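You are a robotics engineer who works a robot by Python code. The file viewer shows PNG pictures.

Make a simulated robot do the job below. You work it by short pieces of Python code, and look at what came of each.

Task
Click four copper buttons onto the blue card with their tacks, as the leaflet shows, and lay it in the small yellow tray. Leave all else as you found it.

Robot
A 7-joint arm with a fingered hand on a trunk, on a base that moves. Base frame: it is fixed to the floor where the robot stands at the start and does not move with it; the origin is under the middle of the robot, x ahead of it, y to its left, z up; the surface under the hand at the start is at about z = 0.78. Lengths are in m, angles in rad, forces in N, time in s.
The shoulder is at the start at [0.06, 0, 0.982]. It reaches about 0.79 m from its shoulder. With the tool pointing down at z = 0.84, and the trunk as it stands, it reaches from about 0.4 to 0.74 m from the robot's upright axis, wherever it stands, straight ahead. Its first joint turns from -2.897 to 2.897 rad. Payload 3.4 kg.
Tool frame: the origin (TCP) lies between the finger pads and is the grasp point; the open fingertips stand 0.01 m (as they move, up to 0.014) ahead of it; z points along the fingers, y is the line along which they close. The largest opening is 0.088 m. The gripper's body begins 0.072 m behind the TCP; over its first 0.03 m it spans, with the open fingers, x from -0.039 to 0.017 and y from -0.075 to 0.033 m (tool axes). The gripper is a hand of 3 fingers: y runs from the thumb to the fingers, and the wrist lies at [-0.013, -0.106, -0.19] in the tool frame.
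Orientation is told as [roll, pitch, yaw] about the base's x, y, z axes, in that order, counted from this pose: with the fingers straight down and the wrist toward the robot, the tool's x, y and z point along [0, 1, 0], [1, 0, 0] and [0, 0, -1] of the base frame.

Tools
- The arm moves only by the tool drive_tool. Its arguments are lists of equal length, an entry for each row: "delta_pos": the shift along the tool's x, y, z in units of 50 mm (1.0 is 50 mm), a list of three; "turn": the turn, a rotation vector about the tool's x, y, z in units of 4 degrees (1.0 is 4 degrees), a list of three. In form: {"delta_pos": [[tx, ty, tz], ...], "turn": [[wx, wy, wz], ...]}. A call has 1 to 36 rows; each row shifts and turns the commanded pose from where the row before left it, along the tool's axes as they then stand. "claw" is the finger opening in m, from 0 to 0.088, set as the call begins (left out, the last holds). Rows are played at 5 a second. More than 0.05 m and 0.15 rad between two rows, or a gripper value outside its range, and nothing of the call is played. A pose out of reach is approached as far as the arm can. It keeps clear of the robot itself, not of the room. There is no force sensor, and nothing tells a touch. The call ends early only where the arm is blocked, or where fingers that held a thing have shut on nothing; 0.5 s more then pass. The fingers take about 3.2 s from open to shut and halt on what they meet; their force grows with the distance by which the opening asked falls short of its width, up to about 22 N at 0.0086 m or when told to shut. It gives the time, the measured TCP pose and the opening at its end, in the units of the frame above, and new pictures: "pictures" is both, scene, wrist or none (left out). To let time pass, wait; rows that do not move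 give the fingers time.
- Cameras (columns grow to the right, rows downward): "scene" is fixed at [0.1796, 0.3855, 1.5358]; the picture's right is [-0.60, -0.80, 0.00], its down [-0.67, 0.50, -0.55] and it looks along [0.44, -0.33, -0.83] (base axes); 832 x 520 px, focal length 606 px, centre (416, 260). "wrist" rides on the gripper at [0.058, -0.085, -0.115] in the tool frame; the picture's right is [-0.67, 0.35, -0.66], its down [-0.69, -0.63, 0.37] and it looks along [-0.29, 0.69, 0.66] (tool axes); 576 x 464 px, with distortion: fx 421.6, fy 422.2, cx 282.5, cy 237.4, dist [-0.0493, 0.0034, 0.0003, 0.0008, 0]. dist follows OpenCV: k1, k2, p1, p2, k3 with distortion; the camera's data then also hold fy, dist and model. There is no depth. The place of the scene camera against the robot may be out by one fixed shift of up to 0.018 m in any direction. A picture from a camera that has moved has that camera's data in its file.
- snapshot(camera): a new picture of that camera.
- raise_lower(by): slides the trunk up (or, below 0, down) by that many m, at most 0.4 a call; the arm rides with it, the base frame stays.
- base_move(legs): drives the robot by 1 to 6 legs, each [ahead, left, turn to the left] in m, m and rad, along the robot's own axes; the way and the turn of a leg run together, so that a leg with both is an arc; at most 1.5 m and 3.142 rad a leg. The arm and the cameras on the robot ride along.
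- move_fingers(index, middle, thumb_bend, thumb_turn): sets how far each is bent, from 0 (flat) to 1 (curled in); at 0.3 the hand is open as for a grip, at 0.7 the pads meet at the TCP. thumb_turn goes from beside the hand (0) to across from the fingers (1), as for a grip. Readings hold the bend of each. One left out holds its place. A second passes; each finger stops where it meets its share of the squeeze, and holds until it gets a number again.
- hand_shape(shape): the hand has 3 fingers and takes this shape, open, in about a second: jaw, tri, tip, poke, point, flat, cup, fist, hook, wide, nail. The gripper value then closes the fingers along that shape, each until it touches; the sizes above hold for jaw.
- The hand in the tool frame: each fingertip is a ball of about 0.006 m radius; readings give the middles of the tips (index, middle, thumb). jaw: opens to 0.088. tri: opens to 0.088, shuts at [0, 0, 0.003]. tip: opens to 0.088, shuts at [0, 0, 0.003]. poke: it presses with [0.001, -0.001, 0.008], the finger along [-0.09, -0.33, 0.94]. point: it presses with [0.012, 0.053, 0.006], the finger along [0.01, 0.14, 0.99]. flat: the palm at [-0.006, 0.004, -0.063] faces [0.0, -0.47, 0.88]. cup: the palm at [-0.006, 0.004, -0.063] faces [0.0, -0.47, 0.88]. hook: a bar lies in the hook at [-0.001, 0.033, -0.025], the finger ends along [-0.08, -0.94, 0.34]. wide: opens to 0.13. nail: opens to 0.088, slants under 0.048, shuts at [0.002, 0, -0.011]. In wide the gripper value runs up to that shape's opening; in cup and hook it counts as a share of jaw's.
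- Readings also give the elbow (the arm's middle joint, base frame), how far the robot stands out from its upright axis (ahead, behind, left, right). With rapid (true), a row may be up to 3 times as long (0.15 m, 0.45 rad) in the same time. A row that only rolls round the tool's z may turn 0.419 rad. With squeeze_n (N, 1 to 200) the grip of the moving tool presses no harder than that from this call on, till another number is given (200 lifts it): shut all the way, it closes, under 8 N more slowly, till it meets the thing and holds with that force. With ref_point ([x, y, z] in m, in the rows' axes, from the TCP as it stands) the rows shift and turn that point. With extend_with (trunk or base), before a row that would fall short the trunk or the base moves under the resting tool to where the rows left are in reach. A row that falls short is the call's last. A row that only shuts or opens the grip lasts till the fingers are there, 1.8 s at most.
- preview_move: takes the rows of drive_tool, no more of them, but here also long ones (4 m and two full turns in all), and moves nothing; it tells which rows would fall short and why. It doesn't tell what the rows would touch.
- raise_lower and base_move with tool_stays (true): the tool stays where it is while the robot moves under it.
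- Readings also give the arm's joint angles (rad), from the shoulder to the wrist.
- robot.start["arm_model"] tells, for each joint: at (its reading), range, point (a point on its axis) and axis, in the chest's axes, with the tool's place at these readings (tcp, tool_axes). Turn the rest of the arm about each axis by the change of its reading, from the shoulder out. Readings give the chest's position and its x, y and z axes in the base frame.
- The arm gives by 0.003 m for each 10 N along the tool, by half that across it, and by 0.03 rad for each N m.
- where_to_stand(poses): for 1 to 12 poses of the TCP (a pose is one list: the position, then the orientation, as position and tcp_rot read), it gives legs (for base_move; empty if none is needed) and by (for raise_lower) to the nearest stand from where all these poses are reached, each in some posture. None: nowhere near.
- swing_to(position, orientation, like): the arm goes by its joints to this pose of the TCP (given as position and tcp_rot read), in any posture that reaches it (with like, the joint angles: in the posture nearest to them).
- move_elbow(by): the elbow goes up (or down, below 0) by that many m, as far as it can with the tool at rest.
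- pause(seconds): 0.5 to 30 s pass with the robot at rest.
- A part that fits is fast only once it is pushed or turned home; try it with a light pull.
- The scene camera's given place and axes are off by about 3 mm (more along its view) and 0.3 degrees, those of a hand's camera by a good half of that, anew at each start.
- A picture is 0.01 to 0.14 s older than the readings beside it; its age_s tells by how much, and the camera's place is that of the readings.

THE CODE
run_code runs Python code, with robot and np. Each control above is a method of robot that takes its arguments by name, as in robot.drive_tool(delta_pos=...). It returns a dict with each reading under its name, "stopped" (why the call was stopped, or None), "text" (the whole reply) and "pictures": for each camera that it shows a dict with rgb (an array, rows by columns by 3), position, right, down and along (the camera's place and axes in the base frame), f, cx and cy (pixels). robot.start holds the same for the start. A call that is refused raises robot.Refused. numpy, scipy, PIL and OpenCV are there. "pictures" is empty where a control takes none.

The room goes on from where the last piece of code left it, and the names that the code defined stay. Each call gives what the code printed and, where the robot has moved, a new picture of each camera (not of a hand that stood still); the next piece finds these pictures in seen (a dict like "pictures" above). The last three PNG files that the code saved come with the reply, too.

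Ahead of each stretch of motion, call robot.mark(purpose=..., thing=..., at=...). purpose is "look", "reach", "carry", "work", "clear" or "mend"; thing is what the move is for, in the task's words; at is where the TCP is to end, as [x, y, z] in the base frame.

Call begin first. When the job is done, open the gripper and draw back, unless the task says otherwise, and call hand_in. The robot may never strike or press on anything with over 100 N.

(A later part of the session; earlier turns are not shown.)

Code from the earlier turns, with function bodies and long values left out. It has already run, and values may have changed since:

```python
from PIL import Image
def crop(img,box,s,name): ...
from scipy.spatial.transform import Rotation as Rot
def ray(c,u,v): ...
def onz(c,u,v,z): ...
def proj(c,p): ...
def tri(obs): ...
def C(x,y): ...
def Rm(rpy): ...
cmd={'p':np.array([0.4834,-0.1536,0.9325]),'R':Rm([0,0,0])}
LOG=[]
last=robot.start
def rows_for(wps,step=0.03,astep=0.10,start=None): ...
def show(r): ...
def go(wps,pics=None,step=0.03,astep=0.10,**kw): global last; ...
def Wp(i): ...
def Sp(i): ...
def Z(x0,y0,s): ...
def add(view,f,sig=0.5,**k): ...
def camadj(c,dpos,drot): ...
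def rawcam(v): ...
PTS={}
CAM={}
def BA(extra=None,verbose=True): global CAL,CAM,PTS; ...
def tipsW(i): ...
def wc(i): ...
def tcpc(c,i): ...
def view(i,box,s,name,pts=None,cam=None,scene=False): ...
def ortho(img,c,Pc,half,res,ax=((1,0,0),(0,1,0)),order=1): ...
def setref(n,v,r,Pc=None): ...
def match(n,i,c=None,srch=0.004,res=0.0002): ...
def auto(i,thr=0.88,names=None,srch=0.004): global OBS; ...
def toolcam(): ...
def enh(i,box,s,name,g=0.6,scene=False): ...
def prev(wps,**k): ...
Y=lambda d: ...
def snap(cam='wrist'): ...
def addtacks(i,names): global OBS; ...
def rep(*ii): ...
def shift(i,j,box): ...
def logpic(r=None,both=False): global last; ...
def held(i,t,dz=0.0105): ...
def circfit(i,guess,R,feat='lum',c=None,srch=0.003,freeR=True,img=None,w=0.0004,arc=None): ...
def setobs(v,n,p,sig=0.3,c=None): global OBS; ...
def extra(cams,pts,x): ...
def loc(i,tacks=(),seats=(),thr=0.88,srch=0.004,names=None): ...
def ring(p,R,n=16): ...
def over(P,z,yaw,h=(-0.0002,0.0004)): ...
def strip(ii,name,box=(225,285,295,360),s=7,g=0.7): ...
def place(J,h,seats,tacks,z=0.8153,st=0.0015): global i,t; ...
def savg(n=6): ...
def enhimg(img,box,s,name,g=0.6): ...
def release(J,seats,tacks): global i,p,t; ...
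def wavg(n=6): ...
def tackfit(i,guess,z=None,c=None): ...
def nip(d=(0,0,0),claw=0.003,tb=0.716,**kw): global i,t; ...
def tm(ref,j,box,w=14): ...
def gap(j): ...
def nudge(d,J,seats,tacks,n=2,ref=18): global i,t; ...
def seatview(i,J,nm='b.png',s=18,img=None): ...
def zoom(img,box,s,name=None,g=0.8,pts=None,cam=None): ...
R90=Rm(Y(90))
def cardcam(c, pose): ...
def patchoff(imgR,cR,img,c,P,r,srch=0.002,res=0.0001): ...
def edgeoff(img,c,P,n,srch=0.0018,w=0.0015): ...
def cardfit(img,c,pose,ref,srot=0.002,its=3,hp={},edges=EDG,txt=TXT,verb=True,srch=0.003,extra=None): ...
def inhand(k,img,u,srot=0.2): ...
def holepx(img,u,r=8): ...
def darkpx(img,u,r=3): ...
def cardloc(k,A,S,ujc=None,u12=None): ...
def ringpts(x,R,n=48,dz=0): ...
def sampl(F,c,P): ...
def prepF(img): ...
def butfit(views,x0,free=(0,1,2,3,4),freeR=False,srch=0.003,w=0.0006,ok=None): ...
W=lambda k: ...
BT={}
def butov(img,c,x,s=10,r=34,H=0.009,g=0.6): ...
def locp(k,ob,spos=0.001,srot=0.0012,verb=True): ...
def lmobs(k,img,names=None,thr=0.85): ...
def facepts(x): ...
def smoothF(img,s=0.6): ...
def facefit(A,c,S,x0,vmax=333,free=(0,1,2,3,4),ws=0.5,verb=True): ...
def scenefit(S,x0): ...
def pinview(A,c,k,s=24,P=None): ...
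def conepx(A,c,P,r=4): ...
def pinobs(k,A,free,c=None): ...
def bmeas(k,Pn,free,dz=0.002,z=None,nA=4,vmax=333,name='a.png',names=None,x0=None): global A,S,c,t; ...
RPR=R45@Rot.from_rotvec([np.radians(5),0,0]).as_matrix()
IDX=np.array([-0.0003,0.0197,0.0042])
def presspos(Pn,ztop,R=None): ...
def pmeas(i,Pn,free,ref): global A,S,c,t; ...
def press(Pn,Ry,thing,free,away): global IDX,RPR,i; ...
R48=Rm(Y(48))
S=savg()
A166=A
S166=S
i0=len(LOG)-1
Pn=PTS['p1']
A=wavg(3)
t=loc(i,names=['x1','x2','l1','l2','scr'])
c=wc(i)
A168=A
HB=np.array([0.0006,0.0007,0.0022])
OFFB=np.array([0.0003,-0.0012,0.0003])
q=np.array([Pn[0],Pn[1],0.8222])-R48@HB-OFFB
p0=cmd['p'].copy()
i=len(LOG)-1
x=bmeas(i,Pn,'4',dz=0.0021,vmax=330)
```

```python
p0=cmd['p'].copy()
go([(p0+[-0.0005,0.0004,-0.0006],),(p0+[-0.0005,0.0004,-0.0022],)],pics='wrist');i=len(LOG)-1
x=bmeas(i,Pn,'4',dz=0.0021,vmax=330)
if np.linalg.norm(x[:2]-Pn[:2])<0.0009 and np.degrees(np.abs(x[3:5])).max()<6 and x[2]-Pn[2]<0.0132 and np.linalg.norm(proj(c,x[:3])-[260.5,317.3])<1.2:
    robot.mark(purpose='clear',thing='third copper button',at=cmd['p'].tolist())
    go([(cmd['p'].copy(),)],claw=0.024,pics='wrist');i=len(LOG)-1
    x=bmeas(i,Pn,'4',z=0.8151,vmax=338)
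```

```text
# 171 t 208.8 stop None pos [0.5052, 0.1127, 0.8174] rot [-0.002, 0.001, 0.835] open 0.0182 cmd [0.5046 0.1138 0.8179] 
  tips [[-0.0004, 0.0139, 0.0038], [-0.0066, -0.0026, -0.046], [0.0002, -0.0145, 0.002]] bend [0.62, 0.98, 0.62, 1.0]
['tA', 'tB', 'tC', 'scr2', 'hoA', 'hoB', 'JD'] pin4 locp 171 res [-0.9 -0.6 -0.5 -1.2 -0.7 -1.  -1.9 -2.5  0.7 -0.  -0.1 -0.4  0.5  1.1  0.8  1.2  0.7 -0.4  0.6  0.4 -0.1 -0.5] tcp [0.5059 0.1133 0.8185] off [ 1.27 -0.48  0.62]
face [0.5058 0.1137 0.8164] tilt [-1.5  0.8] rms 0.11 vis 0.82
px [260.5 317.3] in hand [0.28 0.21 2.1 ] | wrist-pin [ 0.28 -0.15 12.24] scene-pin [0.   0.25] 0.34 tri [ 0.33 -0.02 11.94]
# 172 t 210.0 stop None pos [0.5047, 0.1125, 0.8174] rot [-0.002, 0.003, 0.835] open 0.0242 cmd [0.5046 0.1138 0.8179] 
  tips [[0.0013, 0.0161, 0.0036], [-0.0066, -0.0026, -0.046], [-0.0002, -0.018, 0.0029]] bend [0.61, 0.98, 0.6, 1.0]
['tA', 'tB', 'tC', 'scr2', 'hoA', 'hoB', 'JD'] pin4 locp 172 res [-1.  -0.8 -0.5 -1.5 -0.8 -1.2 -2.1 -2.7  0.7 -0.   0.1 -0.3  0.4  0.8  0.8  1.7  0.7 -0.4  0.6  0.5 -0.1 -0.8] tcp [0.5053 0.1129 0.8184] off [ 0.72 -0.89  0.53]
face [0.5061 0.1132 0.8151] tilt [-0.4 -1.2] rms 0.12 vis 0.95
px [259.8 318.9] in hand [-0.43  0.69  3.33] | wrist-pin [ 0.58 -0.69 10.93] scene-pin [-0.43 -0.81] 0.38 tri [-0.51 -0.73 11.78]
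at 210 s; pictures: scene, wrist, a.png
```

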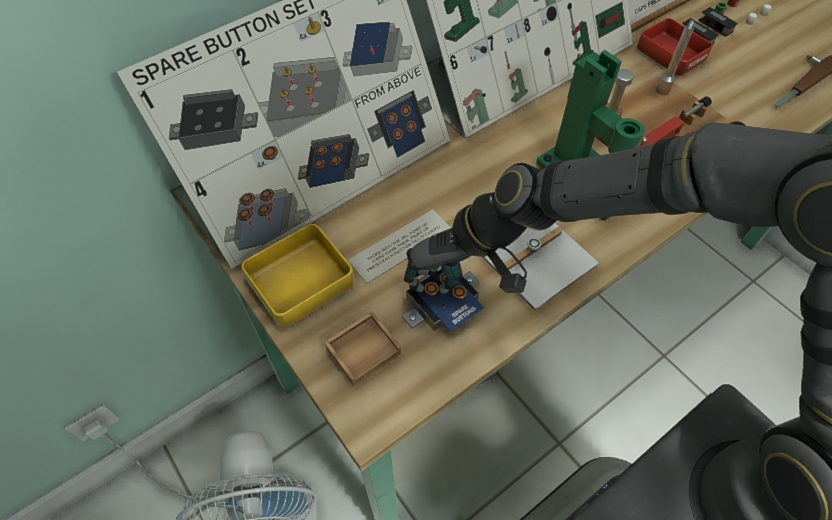

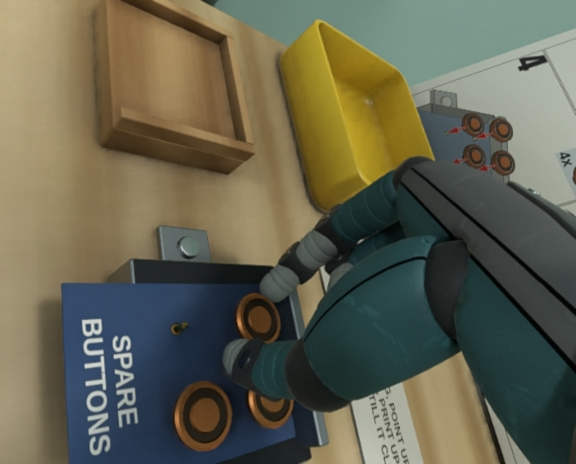

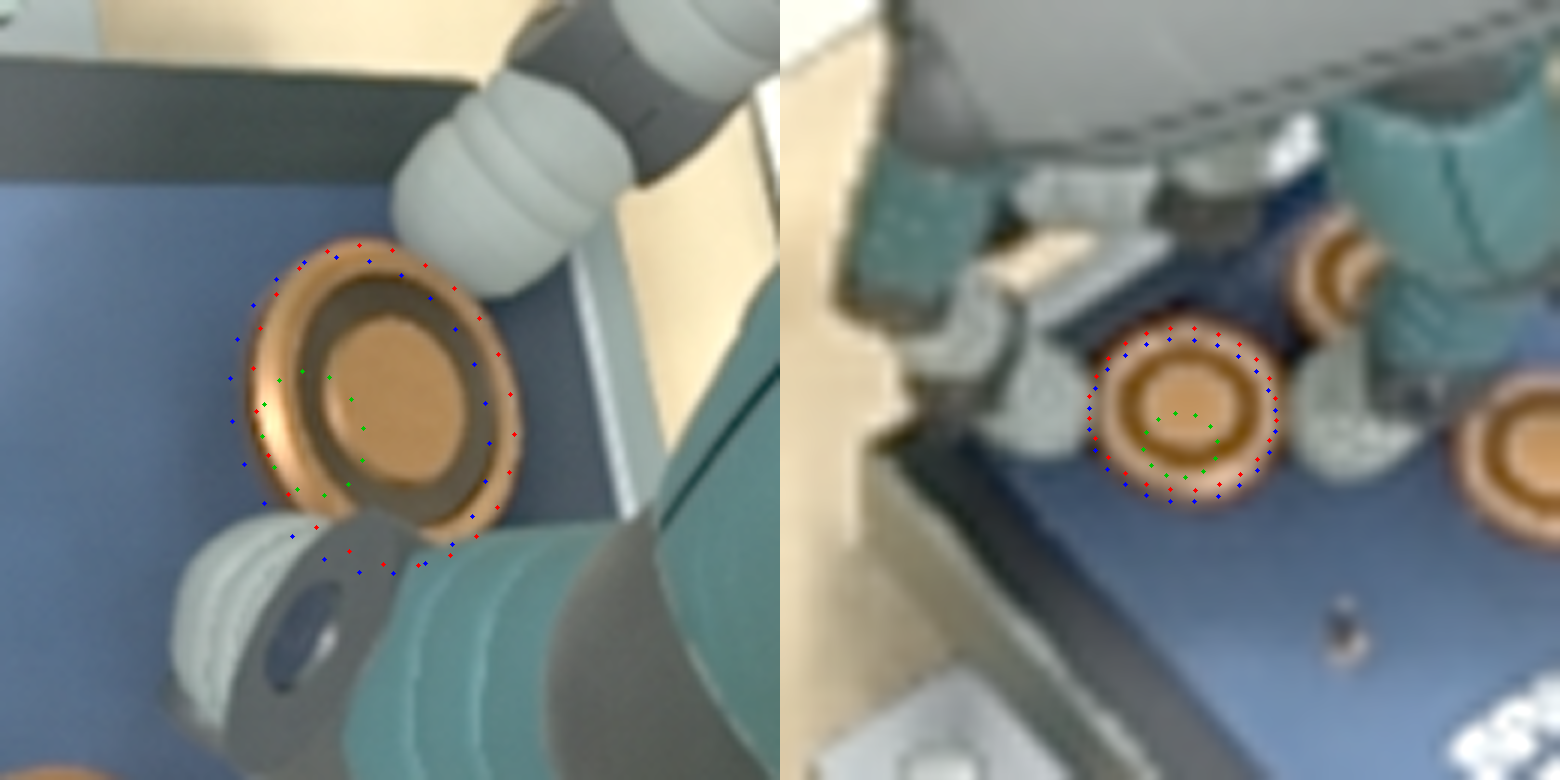

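```python
def press(Pn,Ry,thing,free,away,pitch=7,Pq=None):
    global RPR,IDX,i
    RPR=Ry@Rot.from_rotvec([np.radians(pitch),0,0]).as_matrix();f=last['fingertips'][0];IDX=np.array([-0.0002,max(f[1],0.017)+0.0018,0.0042])
    q=presspos(Pn if Pq is None else Pq,0.8160);p0=cmd['p'].copy();e=(q-p0)*[1,1,0]
    robot.mark(purpose='work',thing=thing,at=(q-[0,0,0.002]).tolist())
    go([(p0+[0,0,0.007],),(np.r_[(p0+0.2*e)[:2],q[2]+0.0025],RPR),(q-0.08*e+[0,0,0.003],),(q+[0,0,0.0005],),(q+[0,0,-0.003],),(q+[-0.0003,-0.0003,-0.007],),(q+[-0.0005,-0.0005,-0.011],)],pics='wrist',astep=0.14);i1=len(LOG)-1
    robot.mark(purpose='clear',thing=thing,at=(q+away).tolist())
    go([(q+[0,0,-0.004],),(q+[0,0,0.005],),(q+away,)],pics='wrist');i=len(LOG)-1
    A1=Wp(i1)['rgb'];ob=[(o[0],o[1],0.5) for o in lmobs(i1,A1)];locp(i1,ob,srot=0.004,spos=0.002)
    Image.fromarray(butov(A1,wc(i1),np.r_[Pn[:2],0.8151,0,0],s=7,r=50)).save('b.png')
    return bmeas(i,Pn,free,z=0.8151,vmax=345)
x=press(Pn,R48,'third copper button','4',np.array([0.003,-0.005,0.016]),Pq=Pn+[-0.0003,-0.0005,0])
```

```text
# 173 t 212.0 stop None pos [0.4941, 0.1027, 0.824] rot [-0.01, 0.11, 0.834] open 0.0259 cmd [0.4921 0.1007 0.8171] 
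  tips [[0.0, 0.0158, 0.0026], [-0.0071, -0.0031, -0.0402], [-0.0002, -0.0182, 0.0023]] bend [0.61, 0.93, 0.59, 1.0]
# 174 t 213.2 stop None pos [0.4956, 0.0945, 0.8435] rot [-0.006, 0.126, 0.834] open 0.0245 cmd [0.4956 0.0962 0.8441] 
  tips [[0.0001, 0.018, 0.0029], [-0.0071, -0.0031, -0.0402], [-0.0002, -0.0182, 0.0023]] bend [0.58, 0.93, 0.59, 1.0]
['tA', 'tB', 'tC', 'scr2', 'hoA', 'hoB', 'JD'] locp 173 res [-0.6 -0.2 -0.1  0.2 -0.2 -0.2 -1.  -1.8  0.5  0.4  0.4 -0.2  1.   1.3 -0.  -0.2 -0.2  0.8 -0.1 -0.5] tcp [0.4944 0.1014 0.8253] off [2.24 0.69 8.28]
['tA', 'tB', 'tC', 'scr2', 'hoA', 'hoB', 'JD', 'JC'] locp 174 res [-1.3  1.2 -0.2  0.5 -0.9  0.5 -1.2 -3.1  1.5  0.4  0.1 -0.1  1.4 -0.9  1.  -0.3 -0.4 -1.6  1.8  0.1 -0.   0.1] tcp [0.4963 0.0939 0.8453] off [ 0.72 -2.27  1.25]
face [0.5056 0.1132 0.8151] tilt [0.1 0.2] rms 0.2 vis 1.0
px [236.9 283.6] in hand [ 6.   24.03 27.49] | wrist-pin [ 0.08 -0.68 10.93] scene-pin [-0.12  0.43] 0.33 tri [ 0.88 -0.32  9.31]
at 213 s; pictures: scene, wrist, b.png, a.png
```

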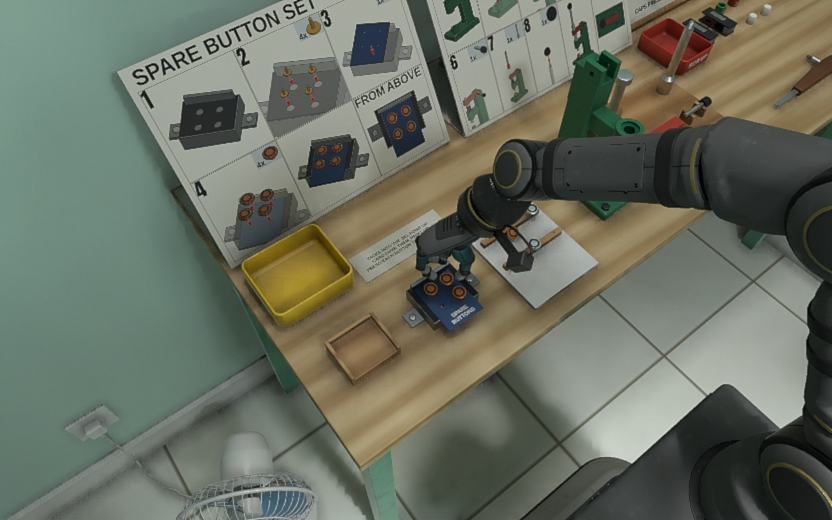

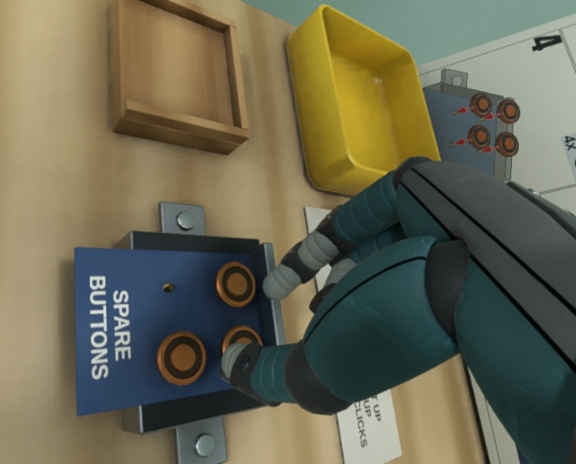

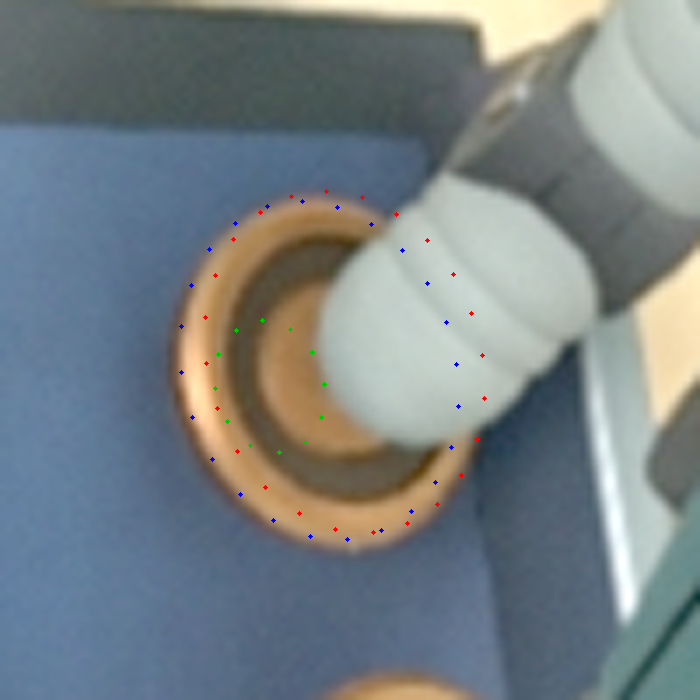

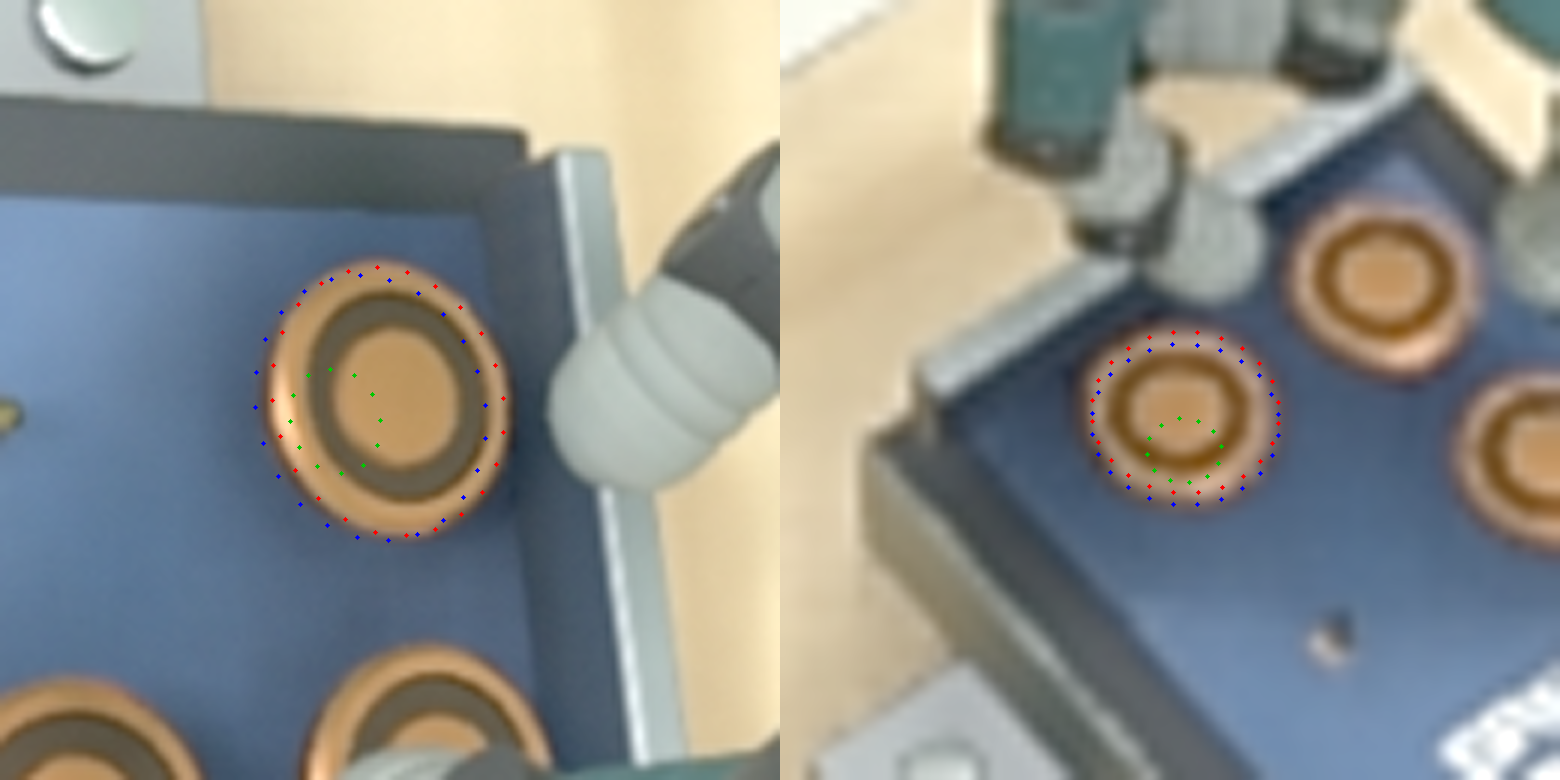

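```python
S=savg();A=wavg()
Image.fromarray(S.astype(np.uint8)).resize((1664,1040),Image.BICUBIC).save('a.png')
Image.fromarray(A.astype(np.uint8)).resize((1152,928),Image.BICUBIC).save('b.png')
u=proj(CAM['S'],BT['b2'][:3]).astype(int);print(u)
zoom(S,(u[0]-70,u[1]-55,u[0]+70,u[1]+55),9,'c.png')
```

```text
[512 231]
at 213 s; pictures: a.png, b.png, c.png
```

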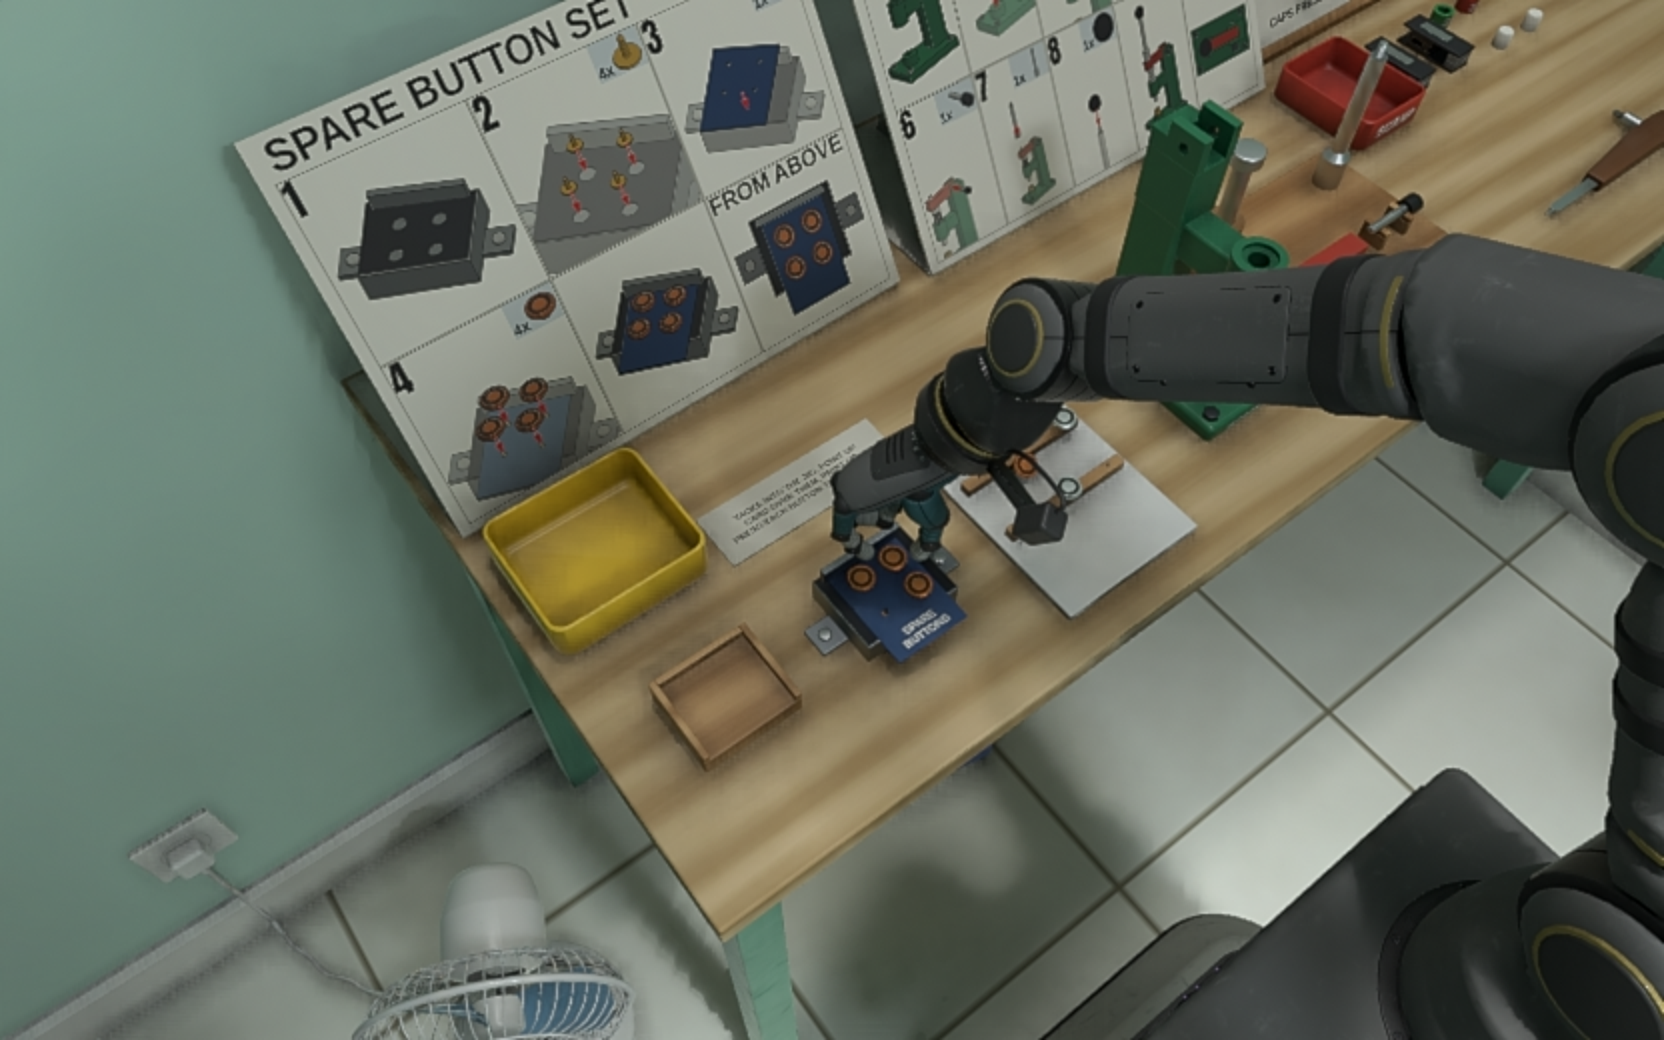

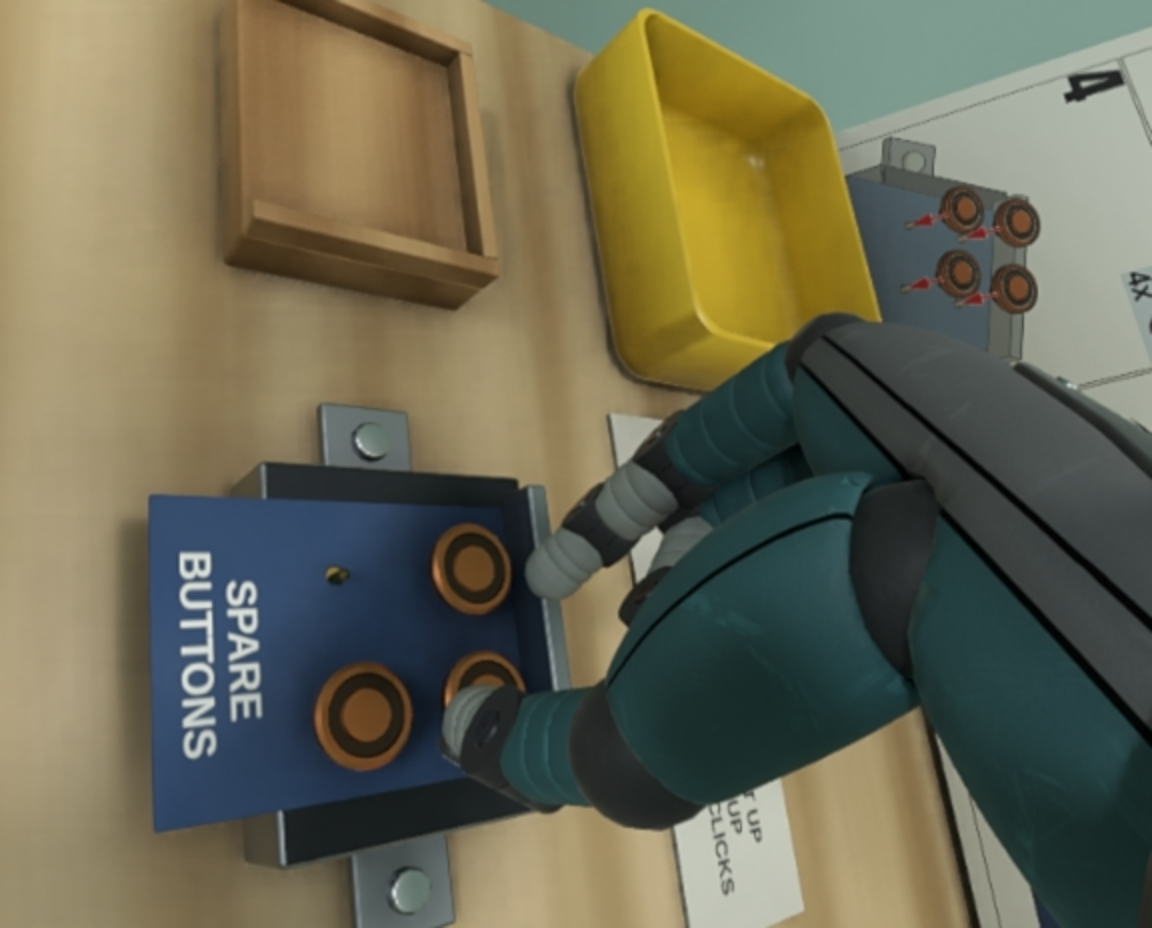

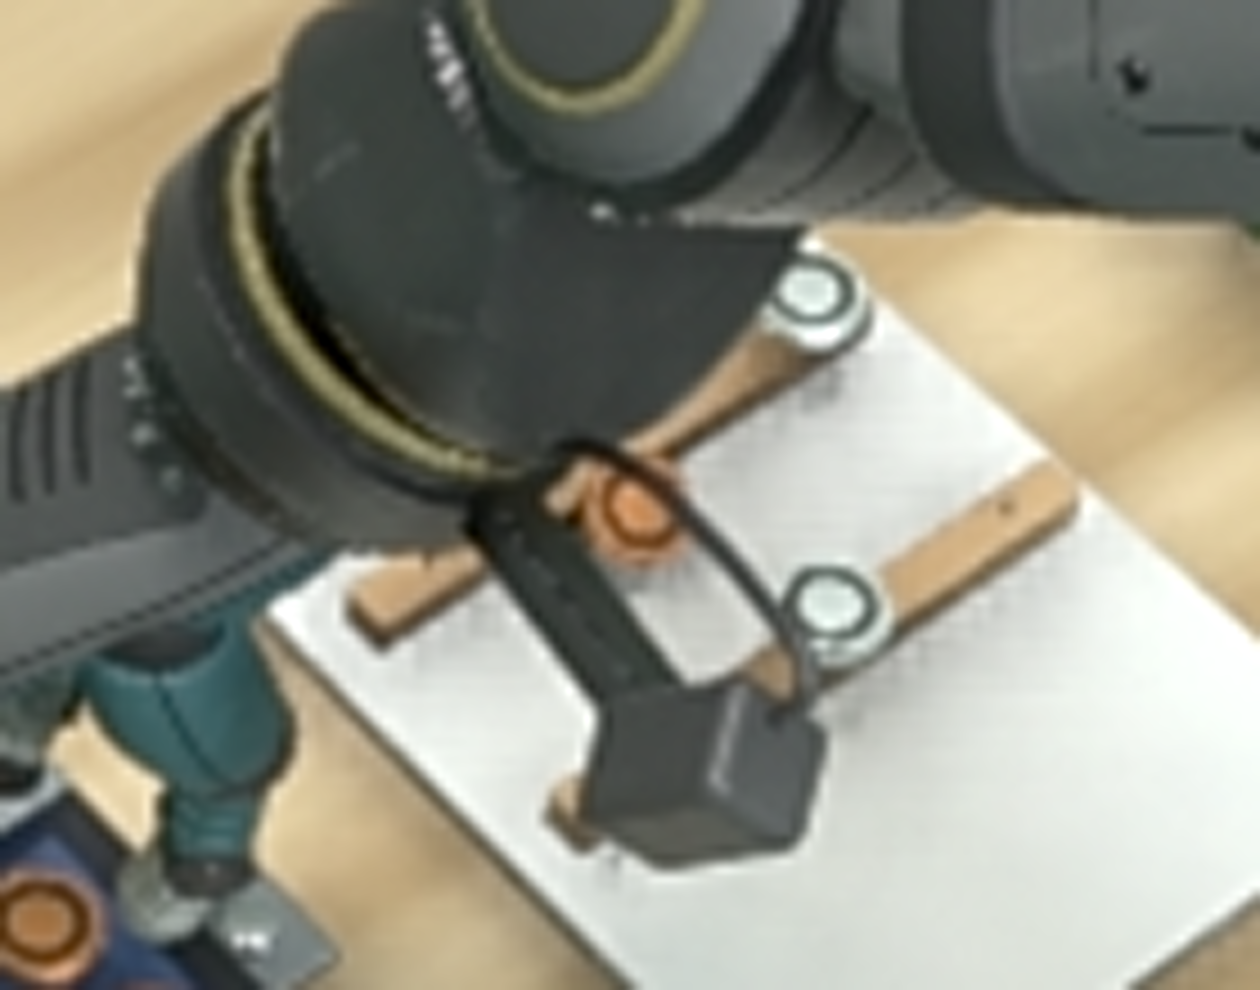

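```python
x=BT['b2']
ims=[butov(A166,wc(166),x,s=6,r=60),butov(A168,wc(168),x,s=6,r=60)]
Image.fromarray(np.hstack(ims)).save('a.png')
Image.fromarray(butov(S166,CAM['S'],x,s=14,r=34)).save('b.png')
RT=Rot.from_rotvec([0,-0.41,0]).as_matrix()@R90
q=x[:3]-RT@np.array([0.0004,0.0002,0.0022])
print(RT,q)
prev([(q-0.035*RT[:,2],RT),(q,)])
print(last['joints'] if 'joints' in last else last.keys())
print(last['text'])
print('wrist',q+RT@np.array([-0.013,-0.106,-0.19]),'cam',q+RT@np.array([0.058,-0.085,-0.115]))
```

```text
[[-0.9171  0.      0.3986]
 [ 0.      1.      0.    ]
 [-0.3986  0.     -0.9171]] [ 0.5156 -0.0517  0.8014]
every row is in reach
fingertips at the last pose, as now bent (base frame): [[0.516, -0.035, 0.798], [0.505, -0.056, 0.84], [0.515, -0.071, 0.799]]
dict_keys(['stopped', 'text', 'time_s', 'position', 'tcp_rot', 'opening', 'shape', 'bend', 'fingertips', 'joint angles', 'elbow', "joints allow a turn about the tool's z of", 'trunk travel left (down, up)', 'robot x, y, heading', 'stands out', 'chest position', 'chest axes', 'pictures'])
time_s: 213.2
position: [0.4956, 0.0945, 0.8435]
tcp_rot: [-0.006, 0.126, 0.834]
opening: 0.0245
shape: tip
bend: [0.58, 0.93, 0.59, 1.0]
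fingertips: [[0.0001, 0.018, 0.0029], [-0.0071, -0.0031, -0.0402], [-0.0002, -0.0182, 0.0023]]
joint angles: [0.159, 0.384, 0.26, 1.869, 0.487, 0.567, -1.143]
elbow: [0.1903, -0.0114, 1.2089]
joints allow a turn about the tool's z of: [0.524, -1.92]
trunk travel left (down, up): [-0.455, 0.135]
robot x, y, heading: [-0.0032, -0.0063, 0.002]
stands out: [0.539, 0.245, 0.264, 0.236]
chest position: [-0.0007, 0.001, 0.9798]
chest axes: [[1.0, 0.0, 0.0002], [0.0, 1.0, -0.0006], [-0.0002, 0.0006, 1.0]]
wrist [ 0.4518 -0.1577  0.9809] cam [ 0.4166 -0.1367  0.8838]
at 213 s; pictures: scene, wrist, a.png, b.png
```

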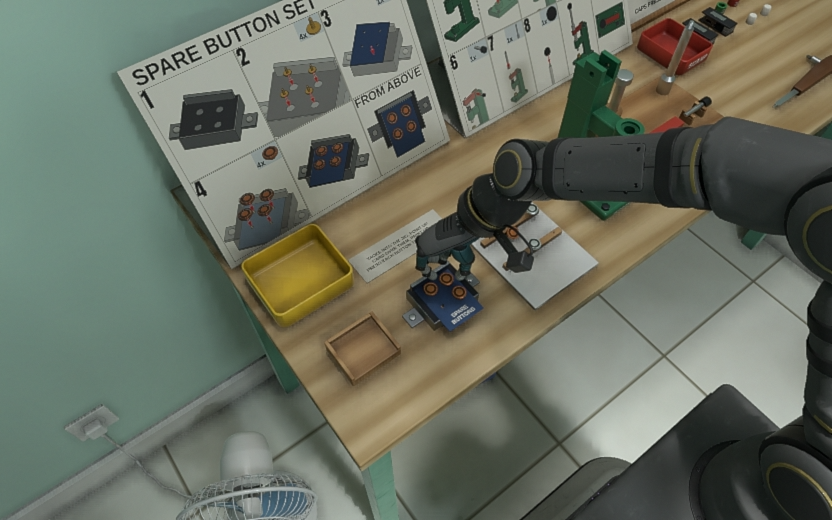

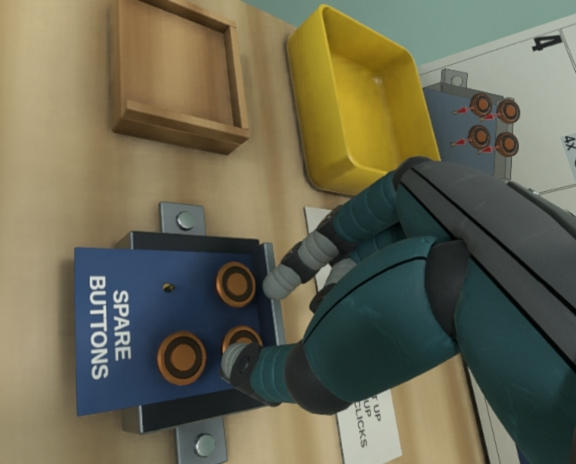

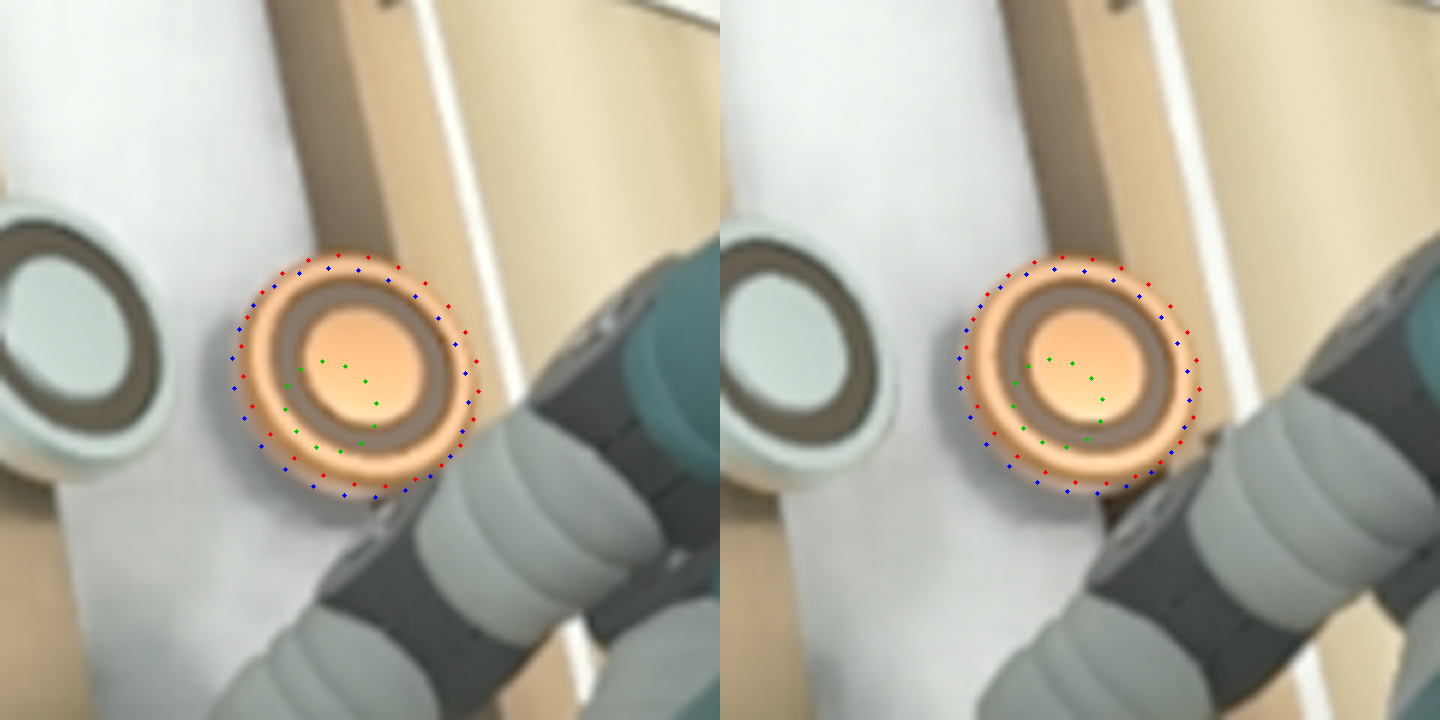

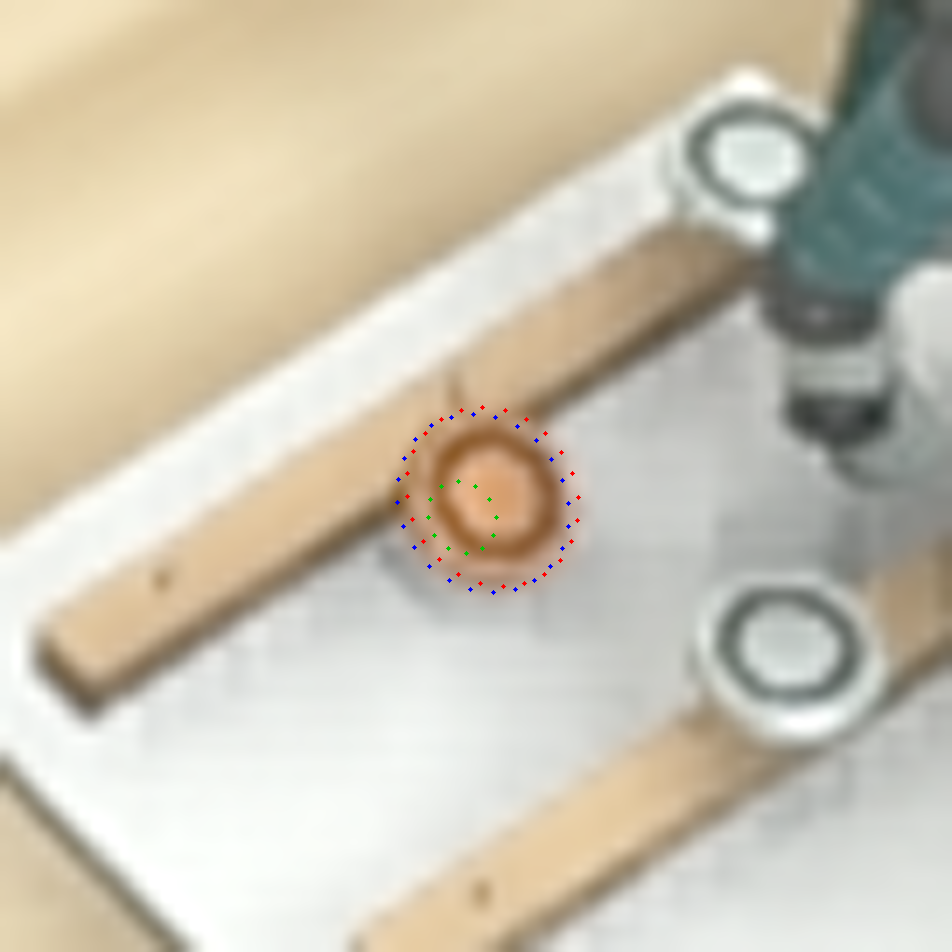

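```python
am=robot.start['arm_model'];
try:
    TA=np.array(am['tool_axes']);tc=np.array(am['tcp'])
    js=am['joints'] if 'joints' in am else None
    for j in js: print(np.round(TA@(np.array(j['point'])-tc),3))
except Exception as e: print(e,am)
qb=q-OFFB
hov=qb-0.020*RT[:,2]
robot.mark(purpose='reach',thing='fourth copper button',at=qb.tolist())
from scipy.spatial.transform import Slerp
sl=Slerp([0,1],Rot.from_matrix([cmd['R'],RT]))
go([(np.array([0.497,0.01,0.846]),sl(0.6).as_matrix()),(np.array([0.502,-0.040,0.836]),RT),(hov,None,0.012)],pics='both',astep=0.12,claw=0.028);i=len(LOG)-1
A=wavg();S=savg();LOG[i]['A']=A;LOG[i]['S']=S
t=loc(i,names=['x1','x2','l1','l2','scr'])
Image.fromarray(np.hstack([butov(A,wc(i),BT['b2'],s=5,r=78),butov(S,CAM['S'],BT['b2'],s=13,r=30)])).save('a.png')
```

```text
'NoneType' object is not iterable {'at': [0.53704, 0.12601, 0.05899, 1.92457, 0.52883, 0.56706, -0.85504], 'range': [[-2.86234, 2.86234], [-1.46608, 2.05949], [-2.56563, 2.56563], [0.03491, 2.56563], [-2.86234, 2.86234], [-2.00713, 2.00713], [-3.00197, 3.00197]], 'point': [[0.0603, -0.0002, -0.1532], [0.0604, -0.0003, 0.0003], [0.0688, -0.0053, 0.0778], [0.1188, -0.0327, 0.2543], [0.2111, -0.0805, 0.2388], [0.3778, -0.1661, 0.1412], [0.4199, -0.1661, 0.0853]], 'axis': [[-0.0004, 0.0003, -1.0], [0.5115, 0.8593, 0.0001], [0.1084, -0.0646, 0.992], [0.4603, 0.8877, 0.0075], [0.789, -0.4052, -0.4619], [0.6028, 0.6561, 0.454], [0.6015, 0.0002, -0.7989]], 'slides': [False, False, False, False, False, False, False], 'tcp': [0.4836, -0.1534, -0.0486], 'tool_axes': [[0.0, 1.0, 0.0002], [1.0, 0.0, -0.0004], [-0.0004, 0.0002, -1.0]]}
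# 175 t 215.5 stop None pos [0.5065, -0.0528, 0.8186] rot [-0.407, 0.0, 1.566] open 0.0278 cmd [ 0.5073 -0.0505  0.8195] 
  tips [[-0.001, 0.0198, 0.0032], [-0.0071, -0.0031, -0.0402], [-0.0009, -0.02, 0.0022]] bend [0.57, 0.93, 0.58, 1.0]
loc 175 [] rms/sig None tcp [ 0.5065 -0.0521  0.8206] off [-0.86 -1.61  1.09]
at 216 s; pictures: scene, wrist, a.png
```

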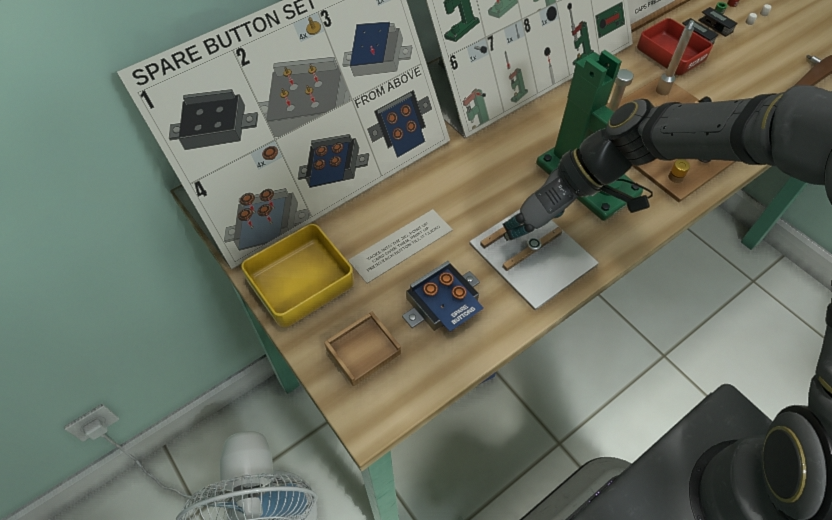

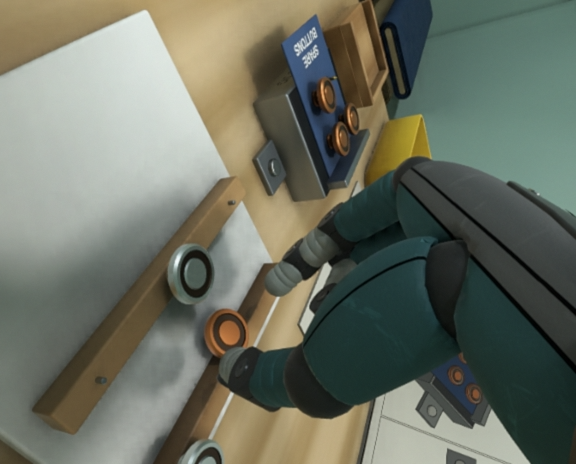

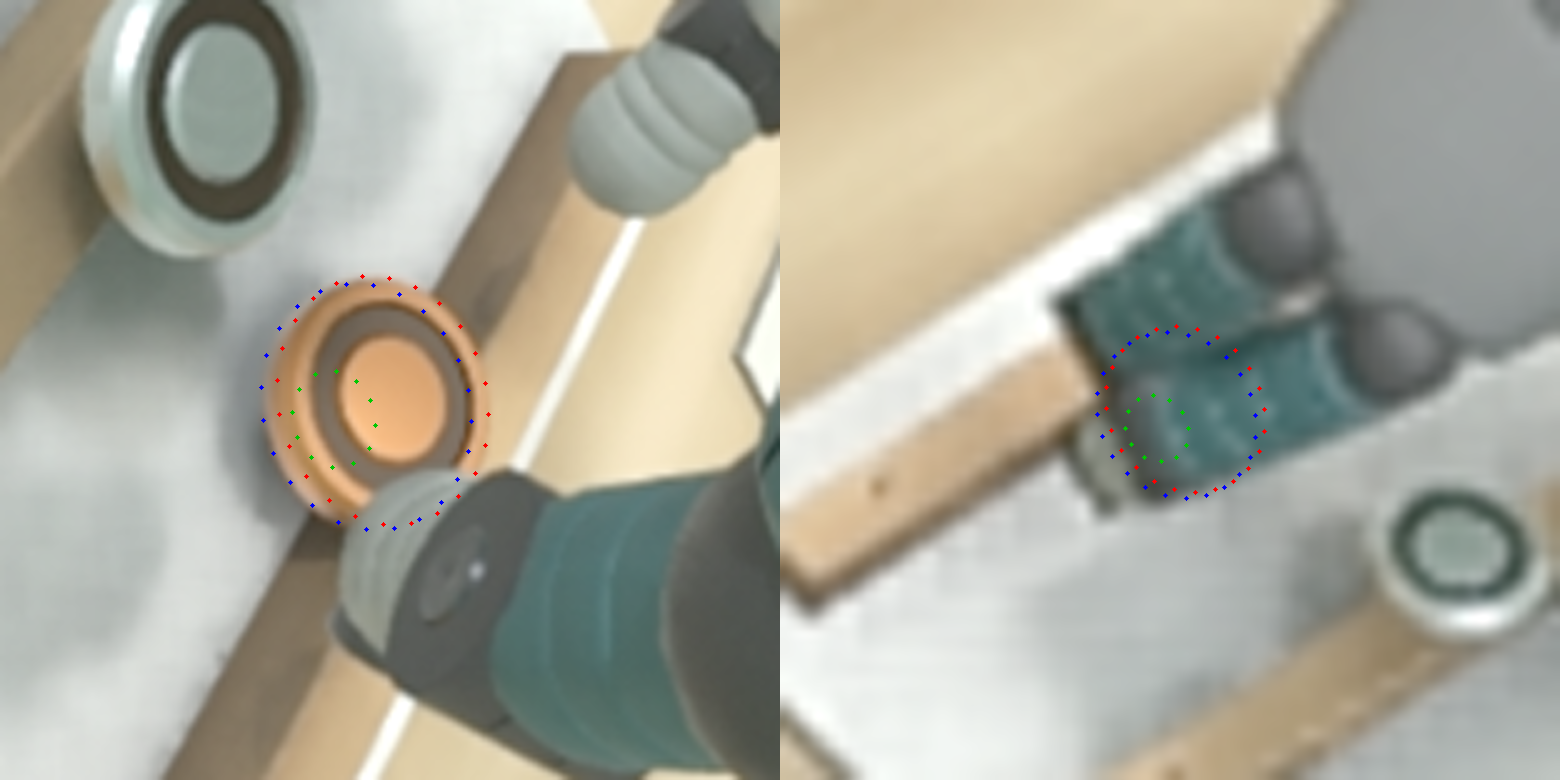

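```python
c=wc(i)
xs2=facefit(A,c,None,BT['b2'],free=(0,1,3,4),vmax=346)
xx,sc=butfit([(A,c,1),(A166,wc(166),1),(A168,wc(168),1),(S166,CAM['S'],0.5)],BT['b2'][:5]);print(xx,np.degrees(xx[3:5]),sc)
x2,sc=butfit([(A,c,1)],np.r_[BT['s2'][:3],0,0],free=(0,1));print('s2',x2,sc,BT['s2'][:3])
print('rel',RT.T@(xx[:3]-t)*1000,RT.T@(xs2[:3]-t)*1000)
zoom(A,(270,0,400,210),6,'b.png')
```

```text
face [ 0.5163 -0.0516  0.7992] tilt [ -0.2 -23.9] rms 0.46 vis 0.88
[ 0.5161 -0.0516  0.7993  0.0479 -0.4346  0.005   0.0076] [  2.746  -24.8989] 1.414006196932416
s2 [ 0.4787 -0.0573  0.8084  0.      0.      0.005   0.0076] 1.6974171854259987 [ 0.4787 -0.0573  0.8084]
rel [-0.3286  0.475  23.3189] [-0.4546  0.5063 23.4341]
at 216 s; pictures: b.png
```

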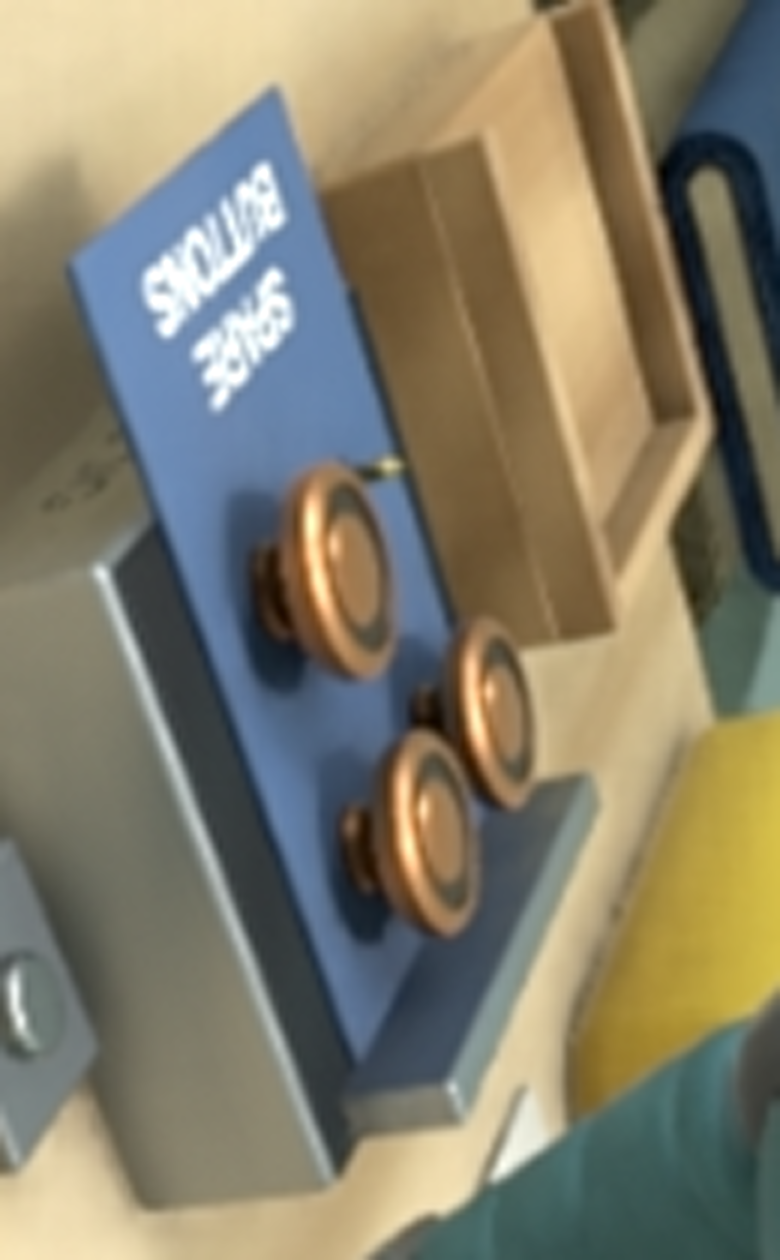

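```python
BT['b2']=xx
HG=np.array([0.0004,0.0002,0.0022])
p0=cmd['p']+(xx[:3]-t)-RT@HG
robot.mark(purpose='reach',thing='fourth copper button',at=p0.tolist())
go([(p0-0.008*RT[:,2],),(p0-0.002*RT[:,2],),(p0,)],pics='wrist');i=len(LOG)-1
A=wavg();LOG[i]['A']=A;c=wc(i);t=tcpc(c,i)
x2,sc=butfit([(A,c,1)],np.r_[BT['s2'][:3],0,0],free=(0,1));print('s2',(x2[:3]-BT['s2'][:3])*1000,sc)
x=facefit(A,c,None,xx,free=(0,1,3,4),vmax=333)
print('px',proj(c,x[:3]),'rel',RT.T@(x[:3]-t)*1000,RT.T@(xx[:3]-t)*1000)
Image.fromarray(butov(A,c,x,s=6,r=70)).save('a.png')
```

```text
# 176 t 216.5 stop None pos [0.514, -0.0527, 0.7989] rot [-0.406, 0.0, 1.564] open 0.0279 cmd [ 0.5164 -0.0502  0.8004] 
  tips [[-0.001, 0.0198, 0.0032], [-0.0071, -0.0031, -0.0402], [-0.0001, -0.0204, 0.0019]] bend [0.57, 0.93, 0.58, 1.0]
s2 [-0.4881 -0.7187  0.    ] 1.612942351147807
face [ 0.5157 -0.0521  0.7993] tilt [  0.8 -21.6] rms 0.43 vis 0.86
px [260.6242 318.7634] rel [0.4504 0.2012 1.2834] [0.0727 0.673  1.4476]
at 216 s; pictures: scene, wrist, a.png
```

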